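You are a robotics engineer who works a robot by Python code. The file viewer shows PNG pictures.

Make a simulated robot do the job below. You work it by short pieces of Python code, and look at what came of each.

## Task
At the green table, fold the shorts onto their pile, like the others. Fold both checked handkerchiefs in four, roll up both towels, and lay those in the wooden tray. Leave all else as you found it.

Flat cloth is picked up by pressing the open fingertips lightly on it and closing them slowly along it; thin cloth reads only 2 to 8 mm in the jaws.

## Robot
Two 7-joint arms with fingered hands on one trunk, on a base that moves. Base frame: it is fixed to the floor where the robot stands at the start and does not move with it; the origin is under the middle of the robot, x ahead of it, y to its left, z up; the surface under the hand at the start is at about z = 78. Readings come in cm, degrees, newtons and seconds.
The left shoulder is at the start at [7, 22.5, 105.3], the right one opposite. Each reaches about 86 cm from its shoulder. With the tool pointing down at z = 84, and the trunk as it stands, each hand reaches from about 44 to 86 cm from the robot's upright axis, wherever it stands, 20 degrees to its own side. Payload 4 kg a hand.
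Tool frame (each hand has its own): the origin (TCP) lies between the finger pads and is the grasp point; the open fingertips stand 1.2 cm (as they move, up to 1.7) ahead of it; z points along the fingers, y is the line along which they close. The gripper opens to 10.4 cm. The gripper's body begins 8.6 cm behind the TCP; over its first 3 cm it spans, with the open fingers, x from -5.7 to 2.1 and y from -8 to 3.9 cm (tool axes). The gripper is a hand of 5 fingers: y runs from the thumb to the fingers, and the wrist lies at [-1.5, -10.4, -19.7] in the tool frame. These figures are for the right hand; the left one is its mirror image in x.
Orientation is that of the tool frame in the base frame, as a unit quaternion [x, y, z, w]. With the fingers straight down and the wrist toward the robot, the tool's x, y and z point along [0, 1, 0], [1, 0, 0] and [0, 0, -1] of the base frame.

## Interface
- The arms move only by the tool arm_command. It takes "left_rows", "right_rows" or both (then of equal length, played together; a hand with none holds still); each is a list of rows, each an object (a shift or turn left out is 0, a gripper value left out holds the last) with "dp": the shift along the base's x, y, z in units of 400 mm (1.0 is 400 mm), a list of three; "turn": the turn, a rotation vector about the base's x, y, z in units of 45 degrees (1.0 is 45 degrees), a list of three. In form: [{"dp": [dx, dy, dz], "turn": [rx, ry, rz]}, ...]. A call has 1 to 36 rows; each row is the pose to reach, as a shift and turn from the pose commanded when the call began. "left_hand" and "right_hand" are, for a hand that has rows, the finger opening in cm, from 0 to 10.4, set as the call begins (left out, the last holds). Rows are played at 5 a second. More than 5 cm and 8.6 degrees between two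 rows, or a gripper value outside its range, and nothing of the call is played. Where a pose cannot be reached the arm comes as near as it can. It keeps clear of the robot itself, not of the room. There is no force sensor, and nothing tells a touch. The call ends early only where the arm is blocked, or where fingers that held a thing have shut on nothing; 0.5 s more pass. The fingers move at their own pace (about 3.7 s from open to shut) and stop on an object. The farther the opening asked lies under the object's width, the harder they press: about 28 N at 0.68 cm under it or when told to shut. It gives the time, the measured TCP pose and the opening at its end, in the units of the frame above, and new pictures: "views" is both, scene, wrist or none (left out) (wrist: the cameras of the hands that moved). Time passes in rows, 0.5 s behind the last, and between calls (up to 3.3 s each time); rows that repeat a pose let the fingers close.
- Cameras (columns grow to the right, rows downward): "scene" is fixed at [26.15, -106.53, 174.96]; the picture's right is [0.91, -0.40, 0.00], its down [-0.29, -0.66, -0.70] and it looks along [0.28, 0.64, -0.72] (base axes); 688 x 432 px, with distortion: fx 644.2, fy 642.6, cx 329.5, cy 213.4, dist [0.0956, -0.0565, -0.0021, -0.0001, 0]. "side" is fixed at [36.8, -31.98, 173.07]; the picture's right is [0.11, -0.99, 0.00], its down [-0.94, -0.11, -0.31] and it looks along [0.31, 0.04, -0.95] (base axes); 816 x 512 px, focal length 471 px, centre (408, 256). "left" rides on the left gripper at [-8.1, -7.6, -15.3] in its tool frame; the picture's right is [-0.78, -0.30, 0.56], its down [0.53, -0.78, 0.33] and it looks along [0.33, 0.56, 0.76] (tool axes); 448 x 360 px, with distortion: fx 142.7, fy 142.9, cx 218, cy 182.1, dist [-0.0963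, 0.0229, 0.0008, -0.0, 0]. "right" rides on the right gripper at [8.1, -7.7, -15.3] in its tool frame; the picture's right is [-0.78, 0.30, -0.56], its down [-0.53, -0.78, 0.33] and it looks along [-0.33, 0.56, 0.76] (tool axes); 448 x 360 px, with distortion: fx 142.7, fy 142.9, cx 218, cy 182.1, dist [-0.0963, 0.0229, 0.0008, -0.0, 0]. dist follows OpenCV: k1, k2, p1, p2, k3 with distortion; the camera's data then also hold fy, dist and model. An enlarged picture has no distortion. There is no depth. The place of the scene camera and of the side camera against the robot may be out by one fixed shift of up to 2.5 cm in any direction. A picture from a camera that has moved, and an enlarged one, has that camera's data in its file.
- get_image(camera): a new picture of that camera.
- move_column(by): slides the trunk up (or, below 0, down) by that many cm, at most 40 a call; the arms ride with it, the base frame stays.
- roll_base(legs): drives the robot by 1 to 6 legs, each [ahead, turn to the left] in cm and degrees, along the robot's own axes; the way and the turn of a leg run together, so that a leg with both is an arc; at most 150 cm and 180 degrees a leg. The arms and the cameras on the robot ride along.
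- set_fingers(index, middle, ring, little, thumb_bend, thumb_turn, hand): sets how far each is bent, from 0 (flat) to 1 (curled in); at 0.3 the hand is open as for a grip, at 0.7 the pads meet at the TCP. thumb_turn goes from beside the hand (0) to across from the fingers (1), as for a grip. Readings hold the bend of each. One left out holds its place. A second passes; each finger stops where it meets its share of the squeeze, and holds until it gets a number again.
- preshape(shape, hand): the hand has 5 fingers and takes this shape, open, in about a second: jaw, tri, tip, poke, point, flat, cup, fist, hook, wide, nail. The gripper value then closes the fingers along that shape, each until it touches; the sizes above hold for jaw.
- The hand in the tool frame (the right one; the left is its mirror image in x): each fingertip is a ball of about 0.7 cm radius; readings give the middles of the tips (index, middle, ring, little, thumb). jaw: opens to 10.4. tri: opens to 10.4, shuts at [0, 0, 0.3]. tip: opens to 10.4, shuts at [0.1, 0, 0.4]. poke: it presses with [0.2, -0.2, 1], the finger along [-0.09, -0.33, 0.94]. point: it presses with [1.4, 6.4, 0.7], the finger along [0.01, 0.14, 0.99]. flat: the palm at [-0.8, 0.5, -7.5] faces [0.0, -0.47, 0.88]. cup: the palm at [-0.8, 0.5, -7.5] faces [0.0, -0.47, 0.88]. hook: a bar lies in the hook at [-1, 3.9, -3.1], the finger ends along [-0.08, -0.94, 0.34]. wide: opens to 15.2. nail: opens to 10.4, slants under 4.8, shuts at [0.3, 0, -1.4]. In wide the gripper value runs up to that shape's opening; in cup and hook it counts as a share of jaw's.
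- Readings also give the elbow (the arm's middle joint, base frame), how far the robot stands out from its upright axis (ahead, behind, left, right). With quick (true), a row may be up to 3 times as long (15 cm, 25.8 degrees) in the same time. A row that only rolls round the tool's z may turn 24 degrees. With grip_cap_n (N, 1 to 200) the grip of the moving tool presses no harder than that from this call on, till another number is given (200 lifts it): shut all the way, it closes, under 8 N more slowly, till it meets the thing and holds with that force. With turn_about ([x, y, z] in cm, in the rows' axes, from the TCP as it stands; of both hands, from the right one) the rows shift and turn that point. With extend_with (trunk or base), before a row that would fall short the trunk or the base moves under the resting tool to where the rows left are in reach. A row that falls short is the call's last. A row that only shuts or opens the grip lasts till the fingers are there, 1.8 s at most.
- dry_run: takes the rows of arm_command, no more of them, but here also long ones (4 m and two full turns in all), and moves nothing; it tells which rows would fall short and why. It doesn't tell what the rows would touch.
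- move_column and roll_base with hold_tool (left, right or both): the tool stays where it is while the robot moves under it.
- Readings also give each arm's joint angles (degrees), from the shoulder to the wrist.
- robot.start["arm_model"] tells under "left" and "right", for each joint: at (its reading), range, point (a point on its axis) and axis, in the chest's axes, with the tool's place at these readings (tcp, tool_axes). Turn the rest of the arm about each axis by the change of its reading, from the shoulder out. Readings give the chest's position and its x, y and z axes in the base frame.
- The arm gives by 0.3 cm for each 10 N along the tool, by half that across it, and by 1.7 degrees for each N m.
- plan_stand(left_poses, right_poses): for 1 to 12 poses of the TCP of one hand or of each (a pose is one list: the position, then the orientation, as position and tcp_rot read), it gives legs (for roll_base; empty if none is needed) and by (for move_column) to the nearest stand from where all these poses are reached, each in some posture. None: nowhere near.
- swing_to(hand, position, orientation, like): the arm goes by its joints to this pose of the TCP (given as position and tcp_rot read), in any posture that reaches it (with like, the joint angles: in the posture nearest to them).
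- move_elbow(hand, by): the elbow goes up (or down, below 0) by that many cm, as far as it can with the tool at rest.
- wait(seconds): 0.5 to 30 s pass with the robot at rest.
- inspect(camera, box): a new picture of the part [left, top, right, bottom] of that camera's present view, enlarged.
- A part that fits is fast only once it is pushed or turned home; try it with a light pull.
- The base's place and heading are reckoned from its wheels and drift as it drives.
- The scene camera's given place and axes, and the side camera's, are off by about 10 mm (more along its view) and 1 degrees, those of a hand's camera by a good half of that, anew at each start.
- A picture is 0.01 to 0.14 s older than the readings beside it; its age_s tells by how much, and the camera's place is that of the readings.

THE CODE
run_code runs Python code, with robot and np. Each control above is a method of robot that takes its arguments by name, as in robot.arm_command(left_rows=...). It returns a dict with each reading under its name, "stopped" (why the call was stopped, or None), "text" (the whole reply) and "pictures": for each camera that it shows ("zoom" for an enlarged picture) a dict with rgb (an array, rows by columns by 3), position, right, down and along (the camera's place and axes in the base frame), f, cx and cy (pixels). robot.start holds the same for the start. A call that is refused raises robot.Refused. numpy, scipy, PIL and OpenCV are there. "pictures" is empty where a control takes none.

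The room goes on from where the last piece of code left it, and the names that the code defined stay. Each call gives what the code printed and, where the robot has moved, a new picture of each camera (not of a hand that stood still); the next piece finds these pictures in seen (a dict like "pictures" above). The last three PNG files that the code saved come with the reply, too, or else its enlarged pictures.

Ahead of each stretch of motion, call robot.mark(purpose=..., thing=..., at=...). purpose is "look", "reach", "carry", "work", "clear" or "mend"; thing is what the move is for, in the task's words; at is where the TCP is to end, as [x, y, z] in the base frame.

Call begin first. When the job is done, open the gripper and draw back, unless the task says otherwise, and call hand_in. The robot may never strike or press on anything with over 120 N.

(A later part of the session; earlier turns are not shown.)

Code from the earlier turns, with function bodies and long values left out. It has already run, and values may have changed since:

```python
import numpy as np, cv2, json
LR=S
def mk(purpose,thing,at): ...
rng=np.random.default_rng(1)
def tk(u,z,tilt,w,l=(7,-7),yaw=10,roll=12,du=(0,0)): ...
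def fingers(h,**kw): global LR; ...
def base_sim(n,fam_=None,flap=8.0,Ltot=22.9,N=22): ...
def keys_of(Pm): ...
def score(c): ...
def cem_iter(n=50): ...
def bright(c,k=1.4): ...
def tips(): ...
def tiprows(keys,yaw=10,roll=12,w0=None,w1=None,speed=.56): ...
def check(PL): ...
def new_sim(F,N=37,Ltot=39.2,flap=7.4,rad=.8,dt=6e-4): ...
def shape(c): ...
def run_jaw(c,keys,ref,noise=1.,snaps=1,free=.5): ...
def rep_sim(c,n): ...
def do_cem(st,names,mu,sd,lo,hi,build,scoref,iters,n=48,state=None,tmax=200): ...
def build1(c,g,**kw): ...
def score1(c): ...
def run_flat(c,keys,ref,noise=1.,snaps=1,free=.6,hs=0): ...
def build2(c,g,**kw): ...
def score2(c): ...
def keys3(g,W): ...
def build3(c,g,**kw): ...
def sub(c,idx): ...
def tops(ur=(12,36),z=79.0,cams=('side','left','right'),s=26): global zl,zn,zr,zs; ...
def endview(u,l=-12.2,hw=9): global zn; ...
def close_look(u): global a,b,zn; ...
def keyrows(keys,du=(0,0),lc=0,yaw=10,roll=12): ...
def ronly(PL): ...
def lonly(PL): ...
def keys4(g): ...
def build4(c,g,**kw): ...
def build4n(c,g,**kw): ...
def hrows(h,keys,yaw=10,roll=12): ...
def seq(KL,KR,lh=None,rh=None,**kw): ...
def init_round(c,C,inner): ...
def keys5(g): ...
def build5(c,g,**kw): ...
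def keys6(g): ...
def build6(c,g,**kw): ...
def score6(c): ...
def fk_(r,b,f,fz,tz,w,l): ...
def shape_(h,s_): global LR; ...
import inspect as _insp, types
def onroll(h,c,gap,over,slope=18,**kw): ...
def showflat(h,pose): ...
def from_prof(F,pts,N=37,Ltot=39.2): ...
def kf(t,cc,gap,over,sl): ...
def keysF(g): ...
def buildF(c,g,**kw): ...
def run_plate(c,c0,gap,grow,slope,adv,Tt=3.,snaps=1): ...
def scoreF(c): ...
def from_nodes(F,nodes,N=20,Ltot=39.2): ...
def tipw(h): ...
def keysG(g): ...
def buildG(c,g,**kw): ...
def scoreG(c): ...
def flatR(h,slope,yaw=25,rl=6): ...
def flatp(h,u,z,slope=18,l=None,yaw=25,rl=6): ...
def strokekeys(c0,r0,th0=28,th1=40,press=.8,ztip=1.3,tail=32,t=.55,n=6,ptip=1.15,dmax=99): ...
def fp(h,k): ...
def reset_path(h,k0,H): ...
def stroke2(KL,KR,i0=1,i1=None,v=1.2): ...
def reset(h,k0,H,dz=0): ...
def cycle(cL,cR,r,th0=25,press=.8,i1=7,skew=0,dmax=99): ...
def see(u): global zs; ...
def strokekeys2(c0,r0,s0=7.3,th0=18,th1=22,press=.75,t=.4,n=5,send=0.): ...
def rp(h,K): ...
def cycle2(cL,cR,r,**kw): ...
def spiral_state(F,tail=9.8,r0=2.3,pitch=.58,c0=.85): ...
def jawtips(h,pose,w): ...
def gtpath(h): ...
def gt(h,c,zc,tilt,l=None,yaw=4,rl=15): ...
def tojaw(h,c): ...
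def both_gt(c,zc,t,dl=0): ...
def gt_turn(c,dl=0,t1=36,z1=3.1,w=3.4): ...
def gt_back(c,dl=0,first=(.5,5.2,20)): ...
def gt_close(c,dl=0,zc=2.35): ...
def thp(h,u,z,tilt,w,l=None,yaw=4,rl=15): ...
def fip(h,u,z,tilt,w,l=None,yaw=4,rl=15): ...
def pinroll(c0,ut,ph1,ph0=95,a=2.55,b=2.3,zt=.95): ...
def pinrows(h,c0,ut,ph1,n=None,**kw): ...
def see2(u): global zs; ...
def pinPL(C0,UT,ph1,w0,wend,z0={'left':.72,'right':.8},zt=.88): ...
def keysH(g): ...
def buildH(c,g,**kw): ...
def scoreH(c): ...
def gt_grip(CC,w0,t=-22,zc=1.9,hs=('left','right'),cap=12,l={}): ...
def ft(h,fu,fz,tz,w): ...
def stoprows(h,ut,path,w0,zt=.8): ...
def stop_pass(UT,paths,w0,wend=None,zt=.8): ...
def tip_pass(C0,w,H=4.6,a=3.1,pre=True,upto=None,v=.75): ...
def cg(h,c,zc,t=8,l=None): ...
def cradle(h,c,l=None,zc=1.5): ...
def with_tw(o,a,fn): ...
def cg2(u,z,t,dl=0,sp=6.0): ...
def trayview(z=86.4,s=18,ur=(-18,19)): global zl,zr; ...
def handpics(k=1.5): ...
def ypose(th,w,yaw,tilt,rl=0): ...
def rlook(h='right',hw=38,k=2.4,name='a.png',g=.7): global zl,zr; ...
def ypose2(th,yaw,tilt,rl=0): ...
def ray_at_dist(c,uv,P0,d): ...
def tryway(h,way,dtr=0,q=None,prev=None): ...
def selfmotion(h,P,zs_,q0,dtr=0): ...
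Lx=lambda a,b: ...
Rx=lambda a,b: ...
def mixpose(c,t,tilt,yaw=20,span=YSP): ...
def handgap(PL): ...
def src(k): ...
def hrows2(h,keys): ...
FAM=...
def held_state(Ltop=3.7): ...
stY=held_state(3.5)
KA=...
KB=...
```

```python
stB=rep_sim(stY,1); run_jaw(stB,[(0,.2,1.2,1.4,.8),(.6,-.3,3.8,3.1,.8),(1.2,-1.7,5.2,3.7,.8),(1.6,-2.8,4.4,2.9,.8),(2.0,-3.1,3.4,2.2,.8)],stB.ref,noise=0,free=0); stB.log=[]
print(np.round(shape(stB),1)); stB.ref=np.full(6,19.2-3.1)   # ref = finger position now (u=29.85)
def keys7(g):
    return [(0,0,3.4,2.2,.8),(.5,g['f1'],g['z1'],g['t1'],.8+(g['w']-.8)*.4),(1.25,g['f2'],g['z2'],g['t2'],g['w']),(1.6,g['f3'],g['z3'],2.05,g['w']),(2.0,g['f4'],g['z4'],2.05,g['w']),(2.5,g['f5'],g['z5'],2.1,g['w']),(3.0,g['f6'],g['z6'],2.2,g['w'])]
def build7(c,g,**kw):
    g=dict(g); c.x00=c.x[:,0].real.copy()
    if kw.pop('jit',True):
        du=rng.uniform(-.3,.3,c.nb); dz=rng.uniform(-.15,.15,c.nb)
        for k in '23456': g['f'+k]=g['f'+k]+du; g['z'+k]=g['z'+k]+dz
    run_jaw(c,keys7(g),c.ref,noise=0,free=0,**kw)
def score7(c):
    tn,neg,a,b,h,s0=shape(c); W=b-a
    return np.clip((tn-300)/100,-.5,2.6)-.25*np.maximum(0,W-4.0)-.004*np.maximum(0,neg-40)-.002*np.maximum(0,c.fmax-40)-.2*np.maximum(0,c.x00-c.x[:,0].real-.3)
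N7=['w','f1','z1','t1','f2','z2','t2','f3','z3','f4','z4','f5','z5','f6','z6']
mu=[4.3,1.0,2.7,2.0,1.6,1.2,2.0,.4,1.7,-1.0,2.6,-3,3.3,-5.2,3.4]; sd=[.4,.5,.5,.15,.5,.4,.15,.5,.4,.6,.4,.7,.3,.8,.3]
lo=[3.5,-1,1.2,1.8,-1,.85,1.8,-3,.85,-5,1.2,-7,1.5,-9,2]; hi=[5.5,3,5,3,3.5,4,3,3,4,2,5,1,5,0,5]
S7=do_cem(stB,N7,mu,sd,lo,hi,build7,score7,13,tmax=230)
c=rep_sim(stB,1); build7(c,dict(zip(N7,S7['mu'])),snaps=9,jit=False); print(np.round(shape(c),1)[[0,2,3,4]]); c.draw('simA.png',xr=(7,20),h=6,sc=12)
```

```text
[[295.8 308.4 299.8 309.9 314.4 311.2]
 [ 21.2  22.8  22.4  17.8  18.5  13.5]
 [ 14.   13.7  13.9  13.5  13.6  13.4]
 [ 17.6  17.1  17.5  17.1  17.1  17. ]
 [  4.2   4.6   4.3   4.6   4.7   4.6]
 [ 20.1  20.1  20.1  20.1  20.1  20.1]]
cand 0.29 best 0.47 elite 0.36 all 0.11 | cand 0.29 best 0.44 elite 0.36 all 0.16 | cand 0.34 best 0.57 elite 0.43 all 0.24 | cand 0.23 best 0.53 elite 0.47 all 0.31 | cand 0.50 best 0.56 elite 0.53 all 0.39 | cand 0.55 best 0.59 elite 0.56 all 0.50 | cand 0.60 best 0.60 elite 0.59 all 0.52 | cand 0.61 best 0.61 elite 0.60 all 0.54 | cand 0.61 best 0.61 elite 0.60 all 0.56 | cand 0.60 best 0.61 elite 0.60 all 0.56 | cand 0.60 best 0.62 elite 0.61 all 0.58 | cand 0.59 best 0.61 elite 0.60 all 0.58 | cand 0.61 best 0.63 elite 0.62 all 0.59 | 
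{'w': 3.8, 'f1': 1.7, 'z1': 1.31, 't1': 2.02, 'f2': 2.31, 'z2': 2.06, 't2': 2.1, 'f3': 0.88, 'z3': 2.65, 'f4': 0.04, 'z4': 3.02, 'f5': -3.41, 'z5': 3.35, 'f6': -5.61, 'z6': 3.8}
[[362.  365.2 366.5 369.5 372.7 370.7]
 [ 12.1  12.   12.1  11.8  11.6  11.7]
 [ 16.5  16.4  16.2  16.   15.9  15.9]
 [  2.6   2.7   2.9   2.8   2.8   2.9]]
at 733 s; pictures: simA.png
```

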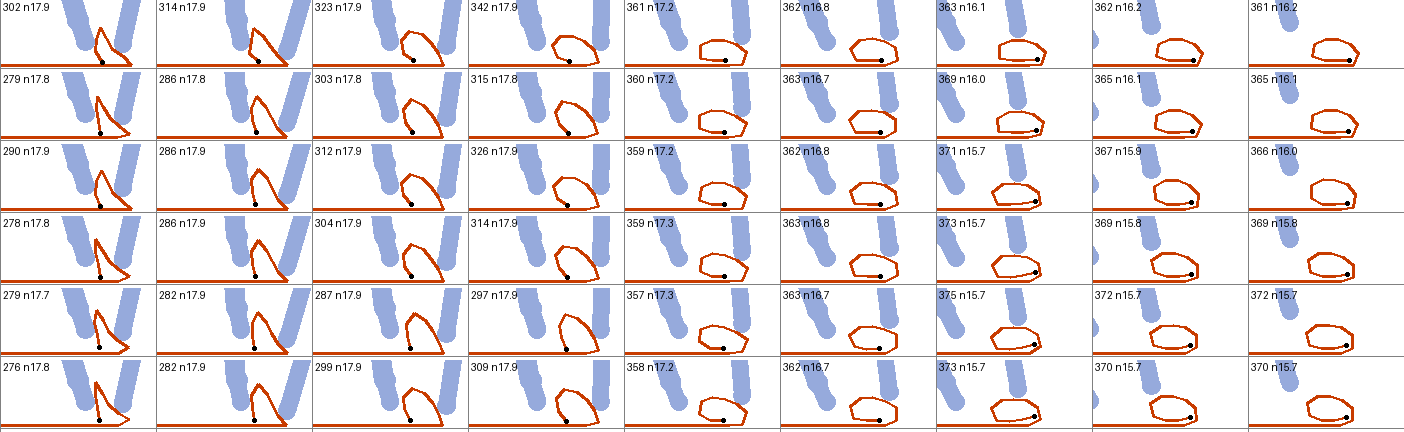

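```python
seq(*[[(2,27.6+d,2.2,24,1.9,l0+dl*.2),(4,26.85+d,2.1,8,3.05,l0+dl*.6),(6.4,25.9+d,2.1,-7,4.3,l0+dl),(7,25.85+d,2.1,-8,4.3,l0+dl)] for d,l0,dl in ((.05,5.7,1.3),(-.05,-8.5,.9))],lh=4.4,rh=4.4)
print(tipw('left'),tipw('right'),LR['left_gripper_width'],LR['right_gripper_width'])
close_look(29); tops(ur=(22,35),z=79.8,cams=('side','left','right'),s=22)
```

```text
left step 0.3 cm 8.2 deg [  87.    9. -109.   41.  101.  -43.   26.] [ 50.  37. 108.] (np.float64(8.5), 'wrist/green', 0)
right step 0.4 cm 8.3 deg [  85.   12. -105.   41.  101.  -44.   18.] [ 75. -10. 108.] (np.float64(8.4), 'wrist/green', 0)
[[31.55  5.18  1.56]
 [31.72  6.8   1.15]
 [32.18  8.43  1.24]
 [32.82 10.1   2.04]
 [25.85  6.91  2.24]] [[ 31.45  -5.83   1.45]
 [ 31.77  -7.39   1.1 ]
 [ 32.16  -9.06   1.18]
 [ 32.77 -10.67   2.11]
 [ 25.76  -7.56   2.05]] 4.39 4.25
at 735 s; pictures: scene, right, left, side, a.png, pr.png, top.png
```

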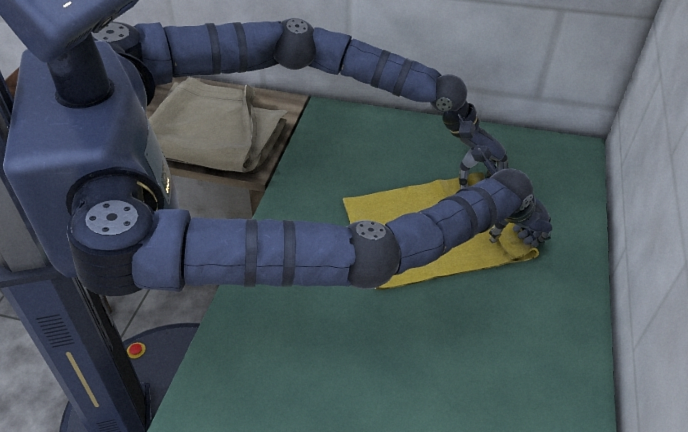

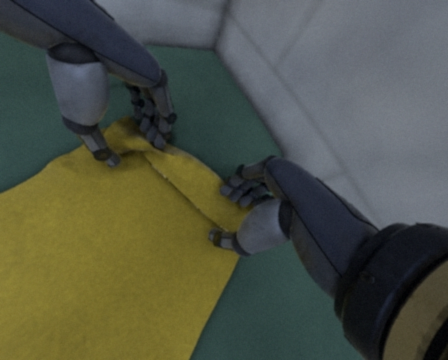

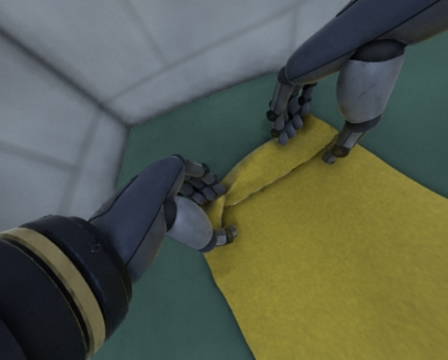

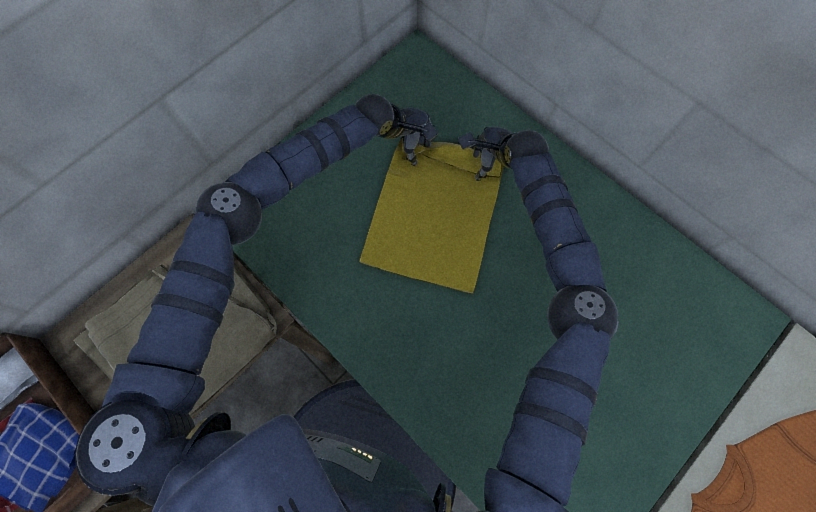

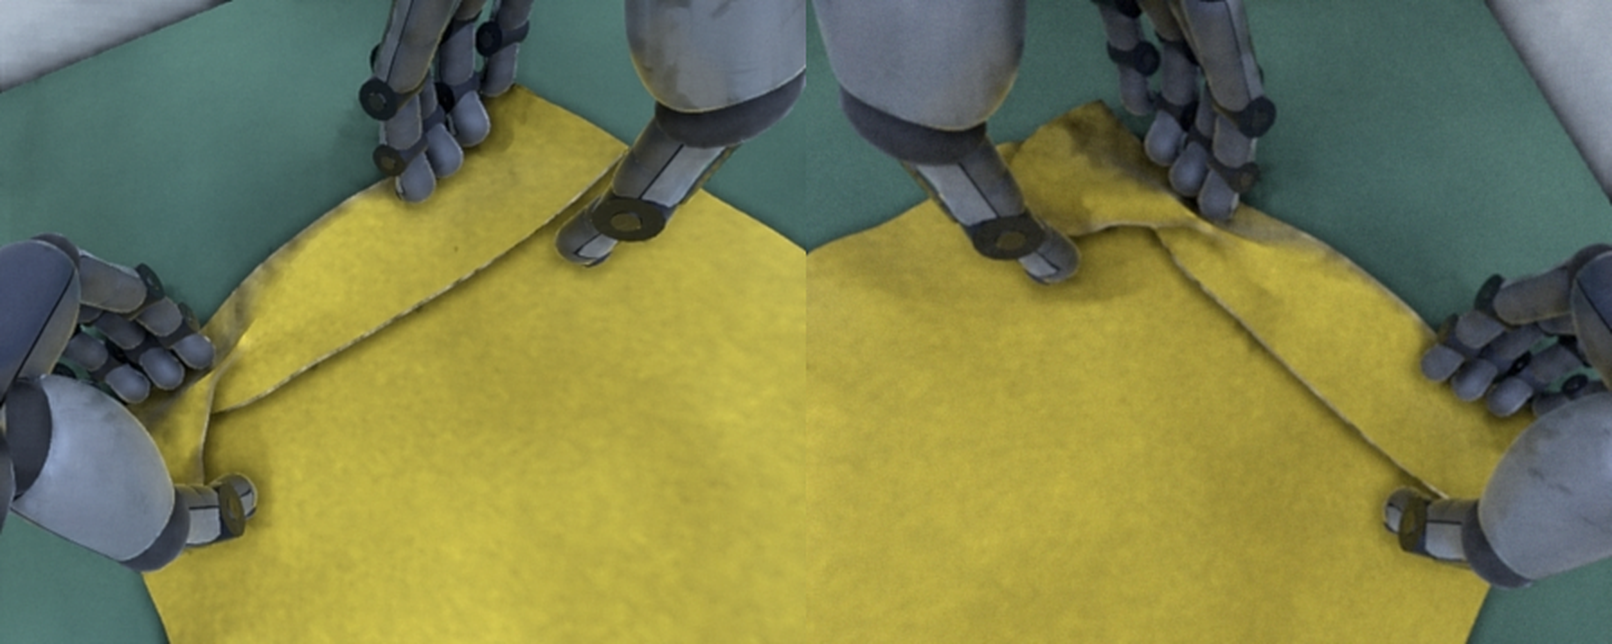

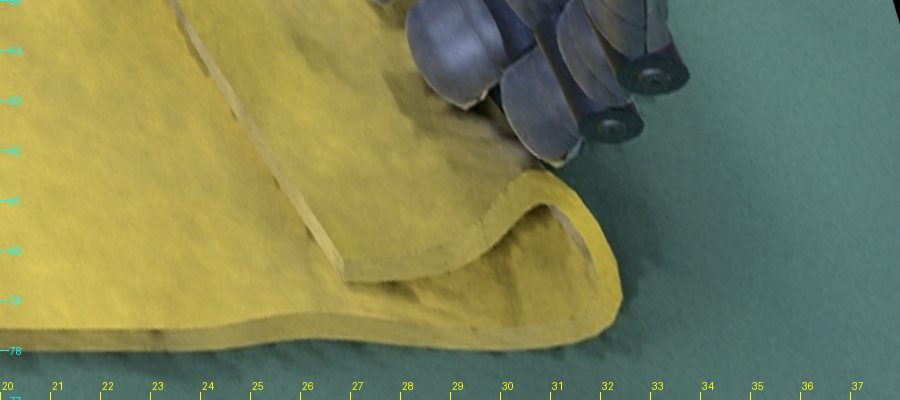

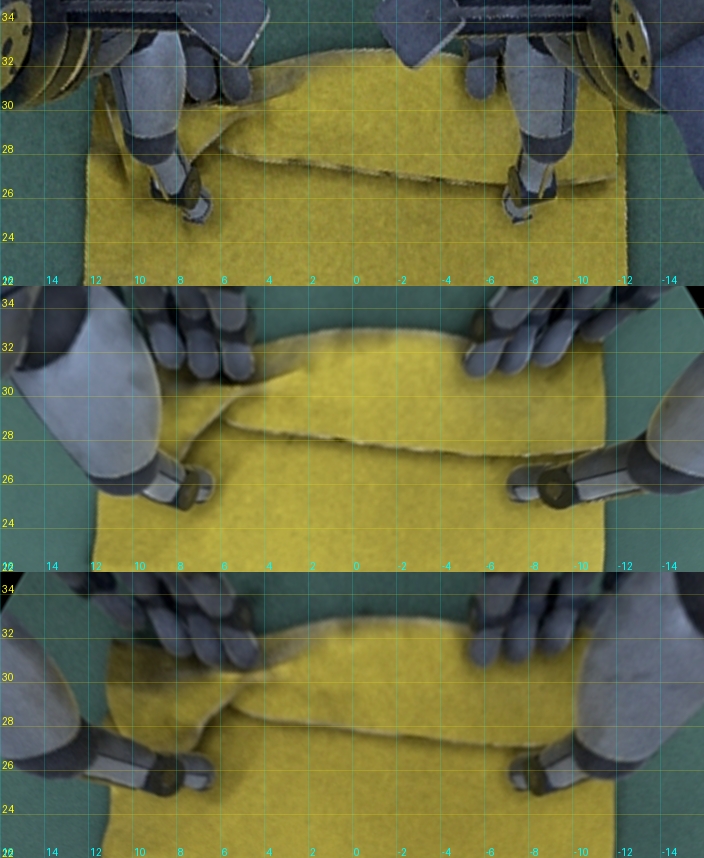

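```python
mk('mend','yellow towel',tk(26,1.3,-2,6.7)[1][0])
seq([(2,25.9,2.3,-4,5.4,6.3),(5,26.4,2.1,-8,5.4,4.7),(8,26.8,1.36,-3,5.4,4.5)],[(2,25.6,2.6,3,5.4,-7.6),(4.3,26.0,2.6,2,6.7,-7.5),(8,26.1,1.32,-2,6.7,-7.4)],lh=5.4,rh=6.7)
print(tipw('left'),tipw('right'),LR['left_gripper_width'],LR['right_gripper_width'])
close_look(29); tops(ur=(22,36),z=79.2,cams=('side','left','right'),s=22)
```

```text
left step 0.7 cm 1.9 deg [  84.    6. -104.   38.   92.  -39.   30.] [ 51.  36. 107.] (np.float64(15.8), 'cam/green', 7)
right step 0.6 cm 5.4 deg [ 82.  13. -99.  42.  91. -40.  23.] [ 75. -11. 106.] (np.float64(15.7), 'cam/green', 7)
[[33.55  2.7   1.22]
 [33.73  4.35  1.  ]
 [34.13  5.89  0.91]
 [34.6   7.66  1.72]
 [26.78  4.53  1.44]] [[ 34.04  -5.34   1.12]
 [ 34.4   -6.88   0.72]
 [ 34.78  -8.6    0.8 ]
 [ 35.31 -10.31   1.63]
 [ 26.04  -7.36   1.26]] 5.47 6.8
at 737 s; pictures: scene, right, left, side, a.png, pr.png, top.png
```

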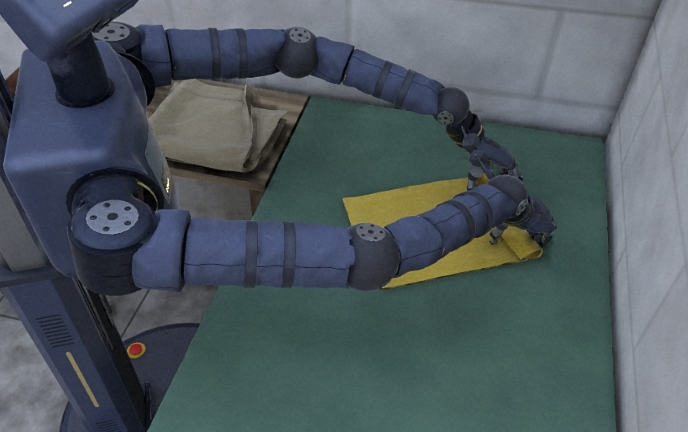

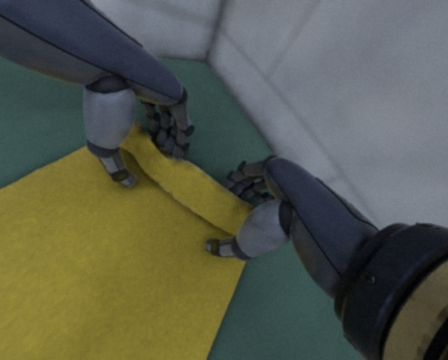

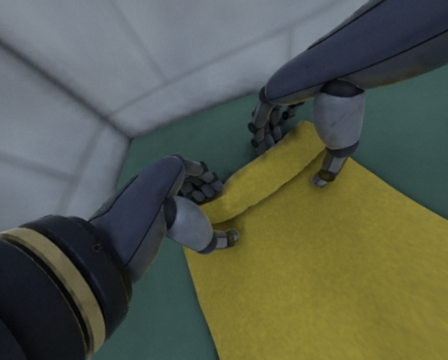

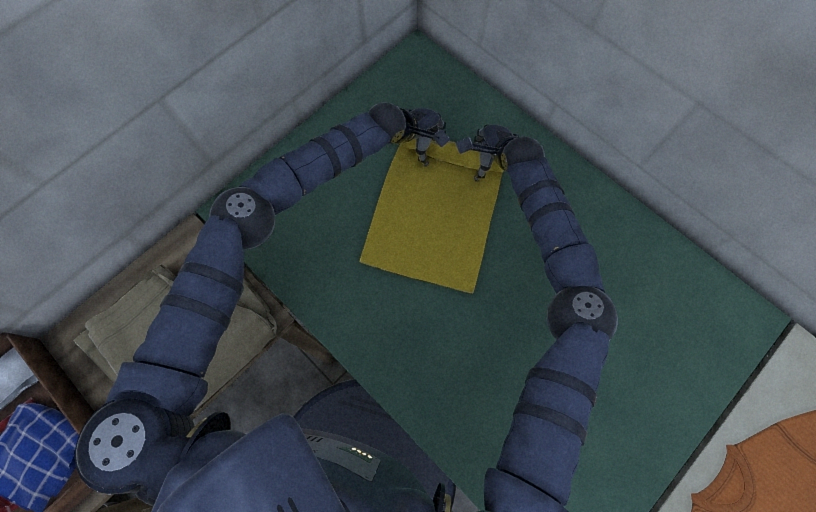

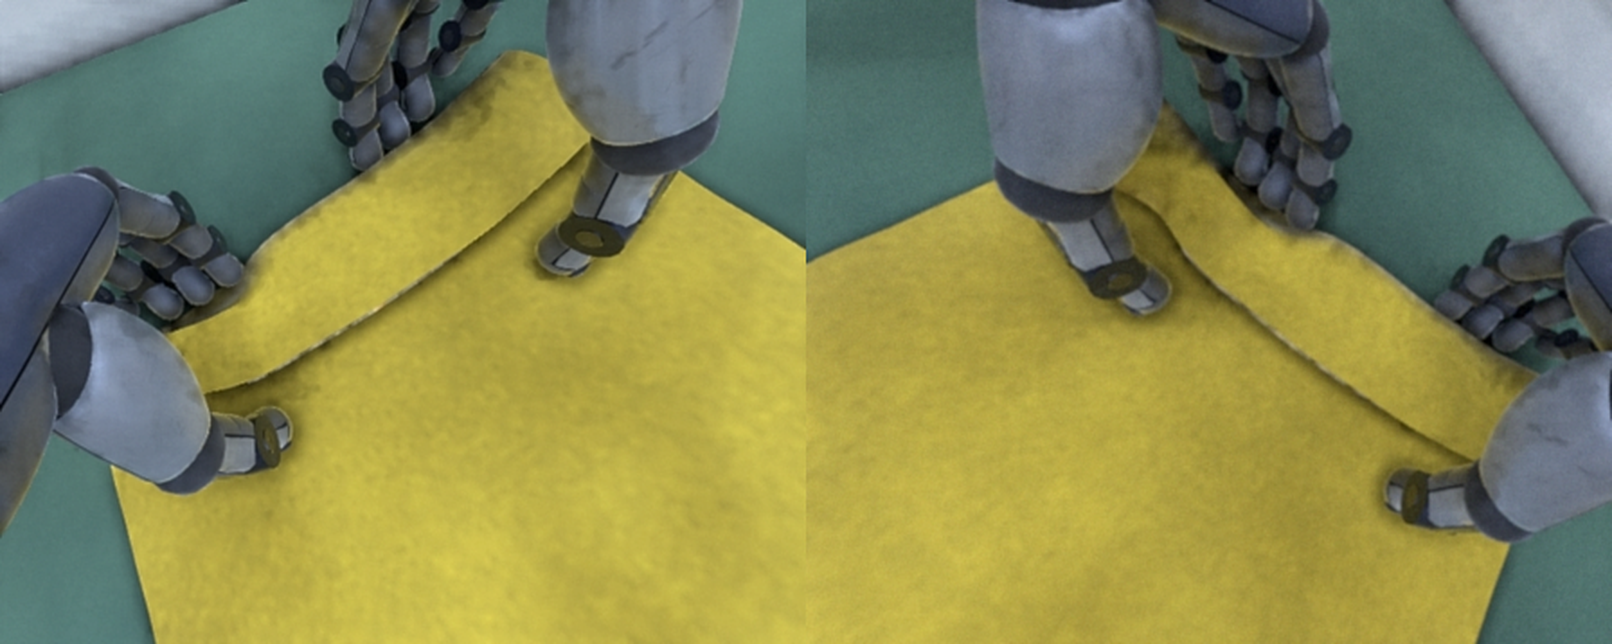

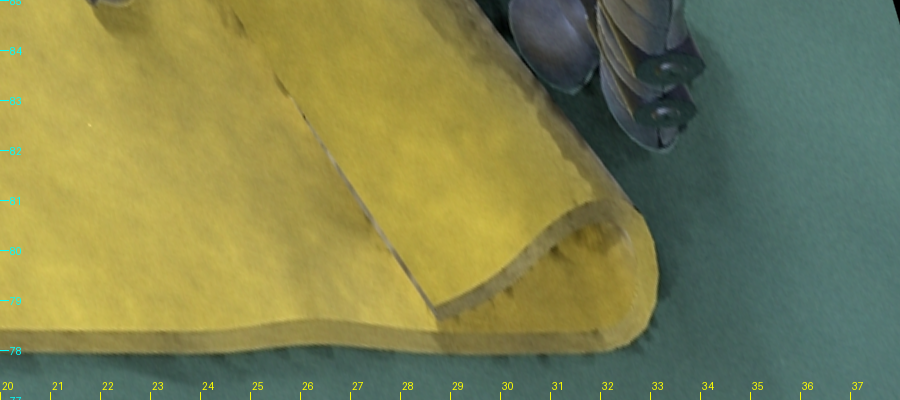

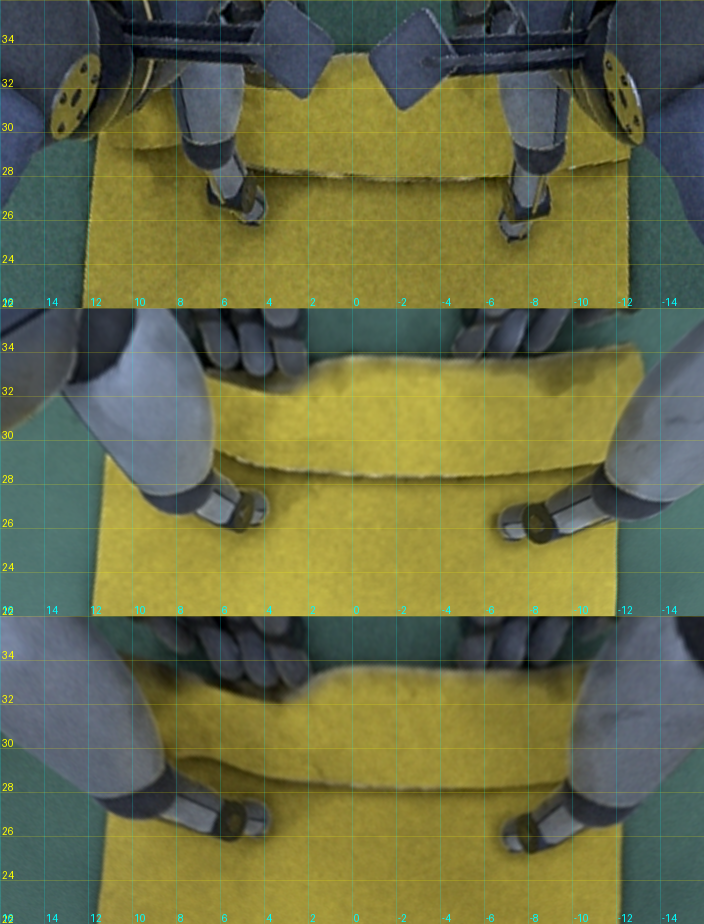

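```python
mk('work','roll up the yellow towel',tk(30.3,1.3,1,.7)[1][0])
seq([(8,30.3,1.36,1,.9,4.9),(11,30.3,1.34,1,.9,5.0)],[(10.7,30.3,1.28,1,.8,-7.7),(11,30.3,1.28,1,.8,-7.7)],lh=1.1,rh=1.0)
print(tipw('left'),tipw('right'),LR['left_gripper_width'],LR['right_gripper_width'])
close_look(30); tops(ur=(22,36),z=79.6,cams=('side','left','right'),s=22)
```

```text
left step 0.5 cm 1.0 deg [  84.    9. -106.   43.   85.  -33.   37.] [ 50.  37. 107.] (np.float64(15.2), 'wrist/green', 10)
right step 0.5 cm 0.6 deg [  82.   15. -100.   44.   88.  -34.   26.] [ 75. -12. 106.] (np.float64(15.1), 'wrist/green', 10)
[[32.25  4.    1.63]
 [32.65  5.68  1.24]
 [32.42  7.49  1.22]
 [32.75  9.13  2.04]
 [30.31  4.87  1.5 ]] [[ 32.38  -6.82   1.32]
 [ 32.49  -8.41   1.08]
 [ 32.19 -10.25   1.07]
 [ 32.7  -11.82   1.89]
 [ 30.38  -7.58   1.33]] 0.47 0.32
at 740 s; pictures: scene, right, left, side, a.png, pr.png, top.png
```

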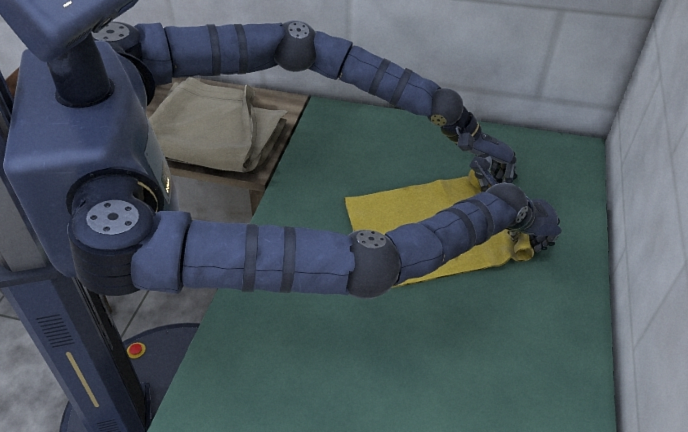

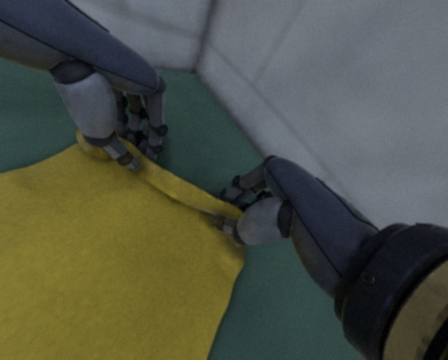

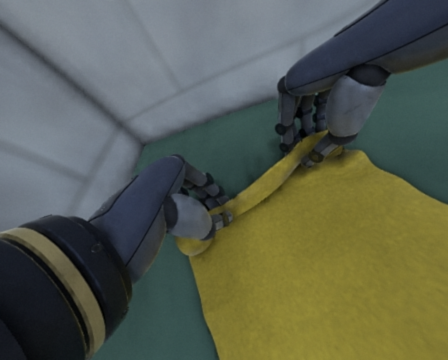

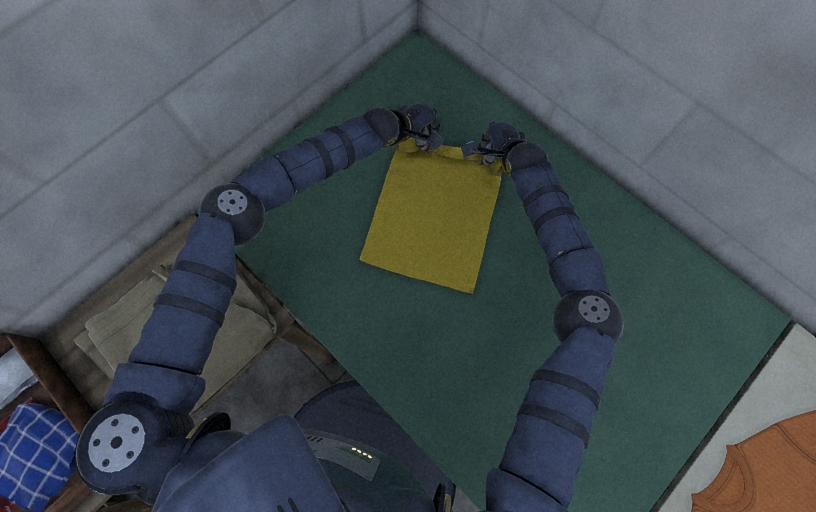

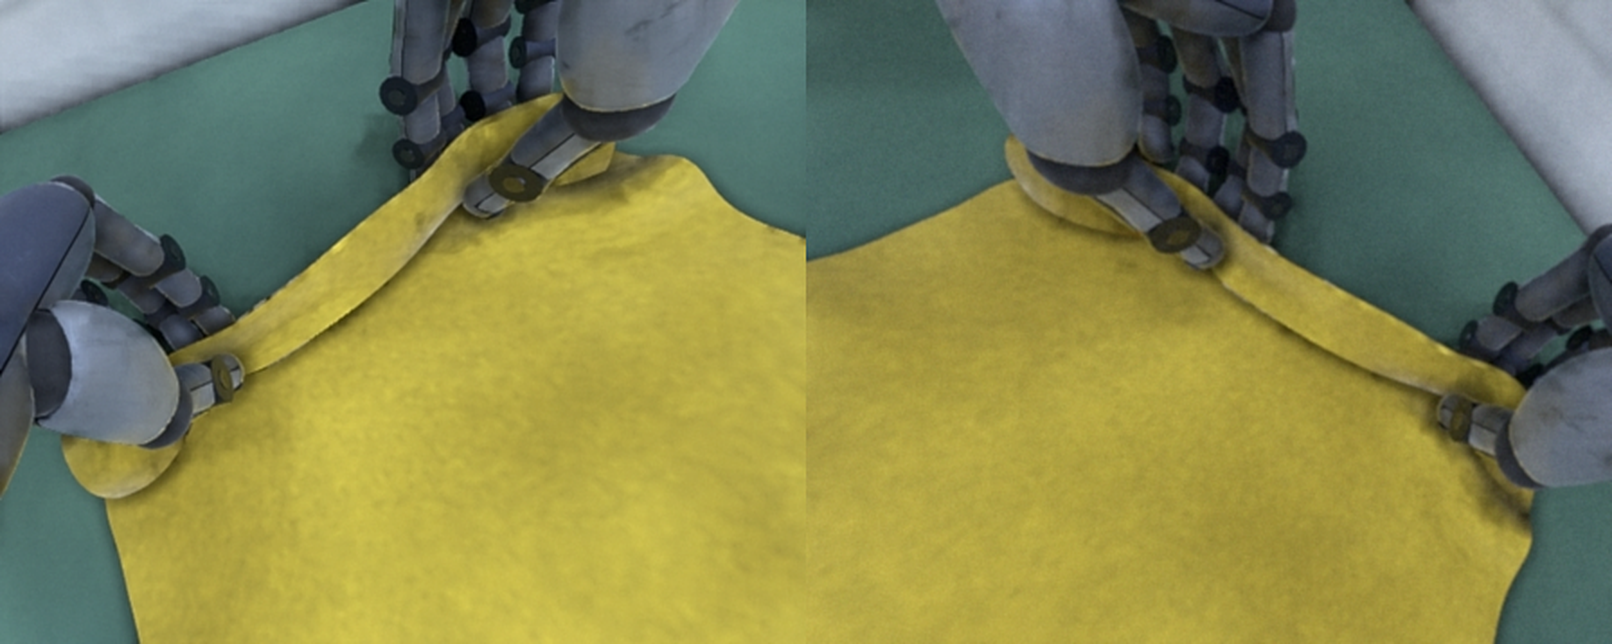

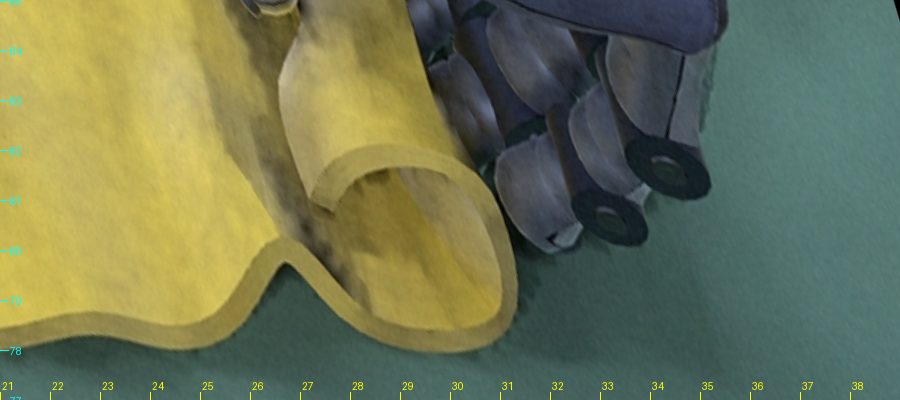

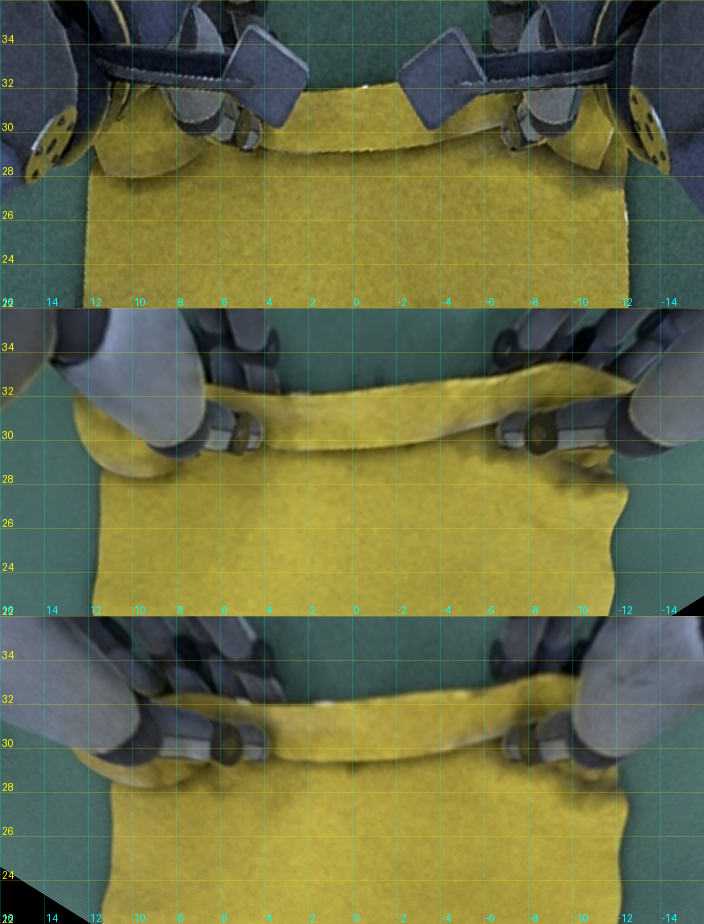

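```python
import itertools
FAMs=np.array([[Lb,cc,1.2,kf,.5] for Lb in (2.0,2.3,2.6,2.9) for cc in (.3,.5,.8) for kf in (.03,.1)])
def held_state2(F,Ltop):
    s_=new_sim(F,N=27,Ltot=28.6); n=len(F)
    poly=np.array([0+.225j,18.9+.225j,18.65+(Ltop*.55)*1j,18.3+(Ltop-.3)*1j,17.8+Ltop*1j,17.5+(Ltop-.7)*1j,17.9+1.7j,17.9+.75j]); sl=np.r_[0,np.cumsum(np.abs(np.diff(poly)))]; sarr=np.arange(28)*s_.l+(sl[-1]-28.6)
    xx=np.interp(sarr,sl,poly.real)+1j*np.interp(sarr,sl,poly.imag); xx=np.where(sarr<0,sarr+.225j,xx); s_.x[:]=xx; s_.v[:]=0; s_.ss[:]=0; s_.sg[:]=0; s_.tf[:]=0; s_.ref=np.full(n,19.2)
    run_jaw(s_,[(0,.6,1.3,1.4,1.5),(.4,.2,1.2,1.4,.8),(.7,.2,1.2,1.4,.8)],s_.ref,noise=0,free=0); s_.log=[]; return s_
s2=held_state2(FAMs,3.3)
TO=[(0,.2,1.2,1.4,.8),(.6,-.3,3.8,3.1,.8),(1.2,-1.7,5.2,3.7,.8),(1.6,-2.8,4.4,2.9,.8),(2.0,-3.1,3.4,2.2,.8)]
V={'failed':TO+[(2.4,-2.3,3.4,2.2,1.5),(2.8,-1.7,2.6,2.1,2.8),(3.4,-1.3,1.2,2.1,4.3),(3.9,-1.3,1.2,2.1,4.3)],
   'B':TO+[(2.8,-1.8,2.3,2.05,.8),(4.1,-1.6,2.4,2.0,4.4),(5,-5.6,2.5,2.05,4.4),(5.2,-6.3,2.65,2.2,4.4)],
   'Bfwd':TO+[(2.8,-1.8,2.3,2.05,.8),(4.1,-3.0,2.6,2.0,4.4),(5,-6,2.8,2.1,4.4),(5.2,-6.6,2.85,2.2,4.4)],
   'Blow':TO+[(2.8,-1.4,1.7,2.0,.8),(4.1,-2.6,2.2,2.0,4.4),(4.6,-4.3,2.9,2.1,4.4),(5.2,-6.6,2.95,2.2,4.4)],
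   'noback':TO+[(3.3,-4.3,2.9,2.2,4.4),(4,-6.6,2.85,2.2,4.4)],
   'A':KA,
   'Afwd':[(0,.2,1.2,1.4,.8),(.4,-.2,2.1,2.0,.8),(1.6,-1.8,2.7,2.0,4.3),(2.3,-4.2,2.9,2.1,4.3),(2.8,-5.8,2.8,2.1,4.3)]}
for nm,K in V.items():
    c=rep_sim(s2,1); run_jaw(c,K,c.ref,noise=0,snaps=1,free=0); t1=shape(c)[0]; c.run(1.,None,1); t2=shape(c)[0]
    print(nm); print('   ',t1.round().astype(int).tolist()); print('   ',t2.round().astype(int).tolist())
```

```text
failed
    [180, 179, 180, 226, 274, 283, 180, 180, 180, 180, 180, 211, 182, 192, 183, 194, 184, 196, 214, 215, 214, 215, 215, 215]
    [180, 179, 180, 181, 180, 195, 180, 180, 180, 180, 180, 202, 195, 196, 195, 198, 196, 201, 0, 0, 0, 0, 0, 0]
B
    [360, 180, 383, 367, 376, 367, 180, 182, 181, 183, 361, 362, 182, 183, 182, 182, 192, 182, 186, 96, 186, 97, 186, 97]
    [359, 180, 359, 368, 194, 365, 180, 182, 181, 183, 356, 358, 183, 183, 183, 182, 192, 182, 206, 0, 204, 0, 204, 0]
Bfwd
    [370, 370, 377, 368, 370, 368, 180, 180, 180, 180, 361, 362, 182, 185, 185, 191, 193, 194, 191, 206, 191, 206, 192, 206]
    [360, 371, 317, 367, 367, 364, 180, 180, 180, 180, 357, 360, 182, 185, 185, 191, 193, 194, 203, 0, 203, -1, 203, 0]
Blow
    [180, 371, 374, 375, 369, 370, 180, 179, 180, 179, 399, 361, 194, 183, 194, 184, 194, 186, 193, 212, 193, 212, 194, 212]
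    [180, 370, 368, 371, 243, 370, 180, 179, 180, 179, 0, 360, 194, 183, 194, 184, 194, 186, 203, 0, 203, 0, 203, 0]
noback
    [362, 179, 361, 362, 361, 363, 180, 179, 180, 180, 358, 358, 182, 186, 183, 190, 340, 193, 191, 201, 191, 201, 191, 202]
    [360, 179, 361, 359, 362, 359, 180, 179, 180, 180, 192, 190, 182, 186, 183, 190, 196, 193, 203, -1, 203, 0, 203, 0]
A
    [180, 199, 180, 201, 375, 373, 201, 192, 201, 192, 202, 194, 181, 189, 187, 189, 189, 191, 184, 98, 184, 98, 184, 98]
    [180, 199, 180, 201, 180, 368, 201, 192, 201, 192, 202, 194, 184, 192, 192, 192, 193, 193, 203, 0, 203, 0, 202, 0]
Afwd
    [180, 182, 362, 362, 364, 366, 186, 192, 186, 191, 361, 362, 179, 185, 183, 193, 183, 194, 188, 210, 188, 210, 189, 210]
    [180, 182, 365, 362, 360, 364, 186, 192, 186, 191, 357, 358, 182, 186, 183, 193, 183, 194, 202, 0, 202, 0, 202, 0]
at 740 s; pictures: none, as the robot has not moved
```

```python
FAMb=np.array([[2.0,.3,1.2,.1,.5],[2.15,.45,1.2,.06,.5],[2.3,.4,1.0,.1,.6],[2.3,.6,1.4,.06,.5],[2.45,.7,1.2,.1,.5],[2.15,.8,1.3,.12,.5]])
s3=held_state2(FAMb,3.4); run_jaw(s3,TO[:3],s3.ref,noise=0,free=0); s3.log=[]
N8=['f1','z1','t1','f2','z2','t2','f3','z3','t3','f4','z4','t4','f5','z5','f6','z6','w']
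def keys8(g):
    return [(0,-1.7,5.2,3.7,.8),(.6,g['f1'],g['z1'],g['t1'],.8),(1.2,g['f2'],g['z2'],g['t2'],.8),(1.85,g['f3'],g['z3'],g['t3'],.4+g['w']/2),(2.5,g['f4'],g['z4'],g['t4'],g['w']),(3.0,g['f5'],g['z5'],2.1,g['w']),(3.4,g['f6'],g['z6'],2.2,g['w'])]
def build8(c,g,**kw):
    g=dict(g); c.x00=c.x[:,0].real.copy()
    if kw.pop('jit',True):
        du=rng.uniform(-.3,.3,c.nb); dz=rng.uniform(-.15,.15,c.nb)
        for k in '3456': g['f'+k]=g['f'+k]+du; g['z'+k]=g['z'+k]+dz
    run_jaw(c,keys8(g),c.ref,noise=0,free=0,**kw)
def score8(c):
    tn,neg,a,b,h,s0=shape(c); W=b-a; gap=np.where(tn>400,0,b-c.x[:,-1].real)
    return np.where(tn>335,1+np.clip((tn-360)/200,0,.6)-.12*np.maximum(0,W-4.2)-.12*np.maximum(0,gap-.7)-.002*np.maximum(0,neg-40),0)-.002*np.maximum(0,c.fmax-40)-.1*np.maximum(0,c.x00-c.x[:,0].real-.3)
mu=[-3.1,3.4,2.2,-1.8,2.3,2.05,-2.4,2.45,2.0,-3.0,2.6,2.0,-5,2.75,-6.6,2.8,4.4]; sd=[.6,.4,.25,.7,.4,.2,.7,.35,.15,.8,.35,.15,.8,.3,.8,.3,.4]
lo=[-6,2,1.9,-6,1.2,1.6,-7,1,1.75,-8,1.2,1.85,-10,1.5,-12,2,3.6]; hi=[0,6,4,1,5,4,1,5,4,0,5,4,0,5,0,5,5.6]
S8=do_cem(s3,N8,mu,sd,lo,hi,build8,score8,14,tmax=270)
c=rep_sim(s3,1); build8(c,dict(zip(N8,S8['mu'])),snaps=10,jit=False); print(np.round(shape(c),1)[[0,2,3,4]]); c.draw('simA.png',xr=(7,20),h=6,sc=11)
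```

```text
cand 0.51 best 0.97 elite 0.91 all 0.60 | cand 0.98 best 1.03 elite 1.00 all 0.79 | cand 1.04 best 1.07 elite 1.03 all 0.90 | cand 1.04 best 1.08 elite 1.05 all 0.92 | cand 1.06 best 1.10 elite 1.06 all 0.95 | cand 1.06 best 1.10 elite 1.08 all 1.00 | cand 1.07 best 1.09 elite 1.07 all 1.01 | cand 1.07 best 1.12 elite 1.08 all 1.05 | cand 1.09 best 1.12 elite 1.10 all 1.06 | cand 1.08 best 1.12 elite 1.10 all 1.06 | cand 1.10 best 1.15 elite 1.12 all 1.06 | cand 1.11 best 1.12 elite 1.11 all 1.08 | cand 1.13 best 1.14 elite 1.12 all 1.09 | cand 1.13 best 1.14 elite 1.13 all 1.10 | 
{'f1': -2.91, 'z1': 3.63, 't1': 2.22, 'f2': -1.8, 'z2': 1.37, 't2': 1.7, 'f3': -2.38, 'z3': 1.37, 't3': 1.9, 'f4': -2.11, 'z4': 2.9, 't4': 2.04, 'f5': -4.14, 'z5': 3.3, 'f6': -5.9, 'z6': 3.02, 'w': 4.44}
[[381.7 386.  388.6 393.9 402.8 391.4]
 [ 12.   11.6  11.6  11.2  11.7  12.1]
 [ 16.3  16.   15.9  15.7  16.   16.3]
 [  2.4   2.4   2.4   2.4   2.5   2.5]]
at 740 s; pictures: simA.png
```

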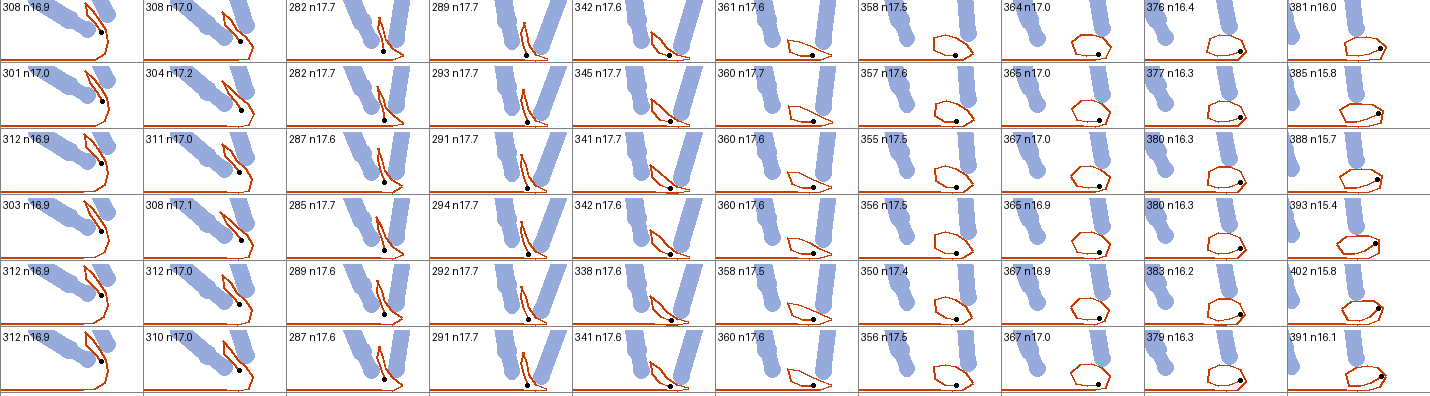

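```python
RF={'left':32.4,'right':32.7}; LL={'left':5.2,'right':-7.9}
seq(*[[(3,RF[h]-2.3,3.1,20,.85,LL[h]),(6,RF[h]-3.3,3.7,42,.85,LL[h]+sg*.1),(9,RF[h]-4.7,2.3,39,.85,LL[h]+sg*.1),(12,RF[h]-4.45,2.05,16,.85,LL[h]+sg*.1),(15,RF[h]-4.1,1.78,-6,.85,LL[h]+sg*.1)] for h,sg in (('left',1),('right',-1))])
print(tipw('left'),tipw('right'),LR['left_gripper_width'],LR['right_gripper_width'])
close_look(29); tops(ur=(22,36),z=79.6,cams=('side','left','right'),s=22)
```

```text
left step 0.9 cm 7.6 deg [  90.    7. -120.   42.  108.  -35.   29.] [ 50.  36. 110.] (np.float64(6.0), 'wrist/green', 8)
right step 0.9 cm 7.6 deg [  87.   13. -112.   41.  108.  -38.   18.] [ 75. -10. 108.] (np.float64(6.0), 'wrist/green', 8)
[[30.17  4.28  1.82]
 [30.6   5.92  1.53]
 [30.36  7.81  1.55]
 [30.94  9.4   2.4 ]
 [28.36  5.2   2.04]] [[ 30.44  -7.04   1.75]
 [ 30.69  -8.75   1.35]
 [ 30.38 -10.55   1.53]
 [ 30.93 -12.09   2.33]
 [ 28.56  -7.95   1.73]] 0.43 0.18
at 743 s; pictures: scene, right, left, side, a.png, pr.png, top.png
```

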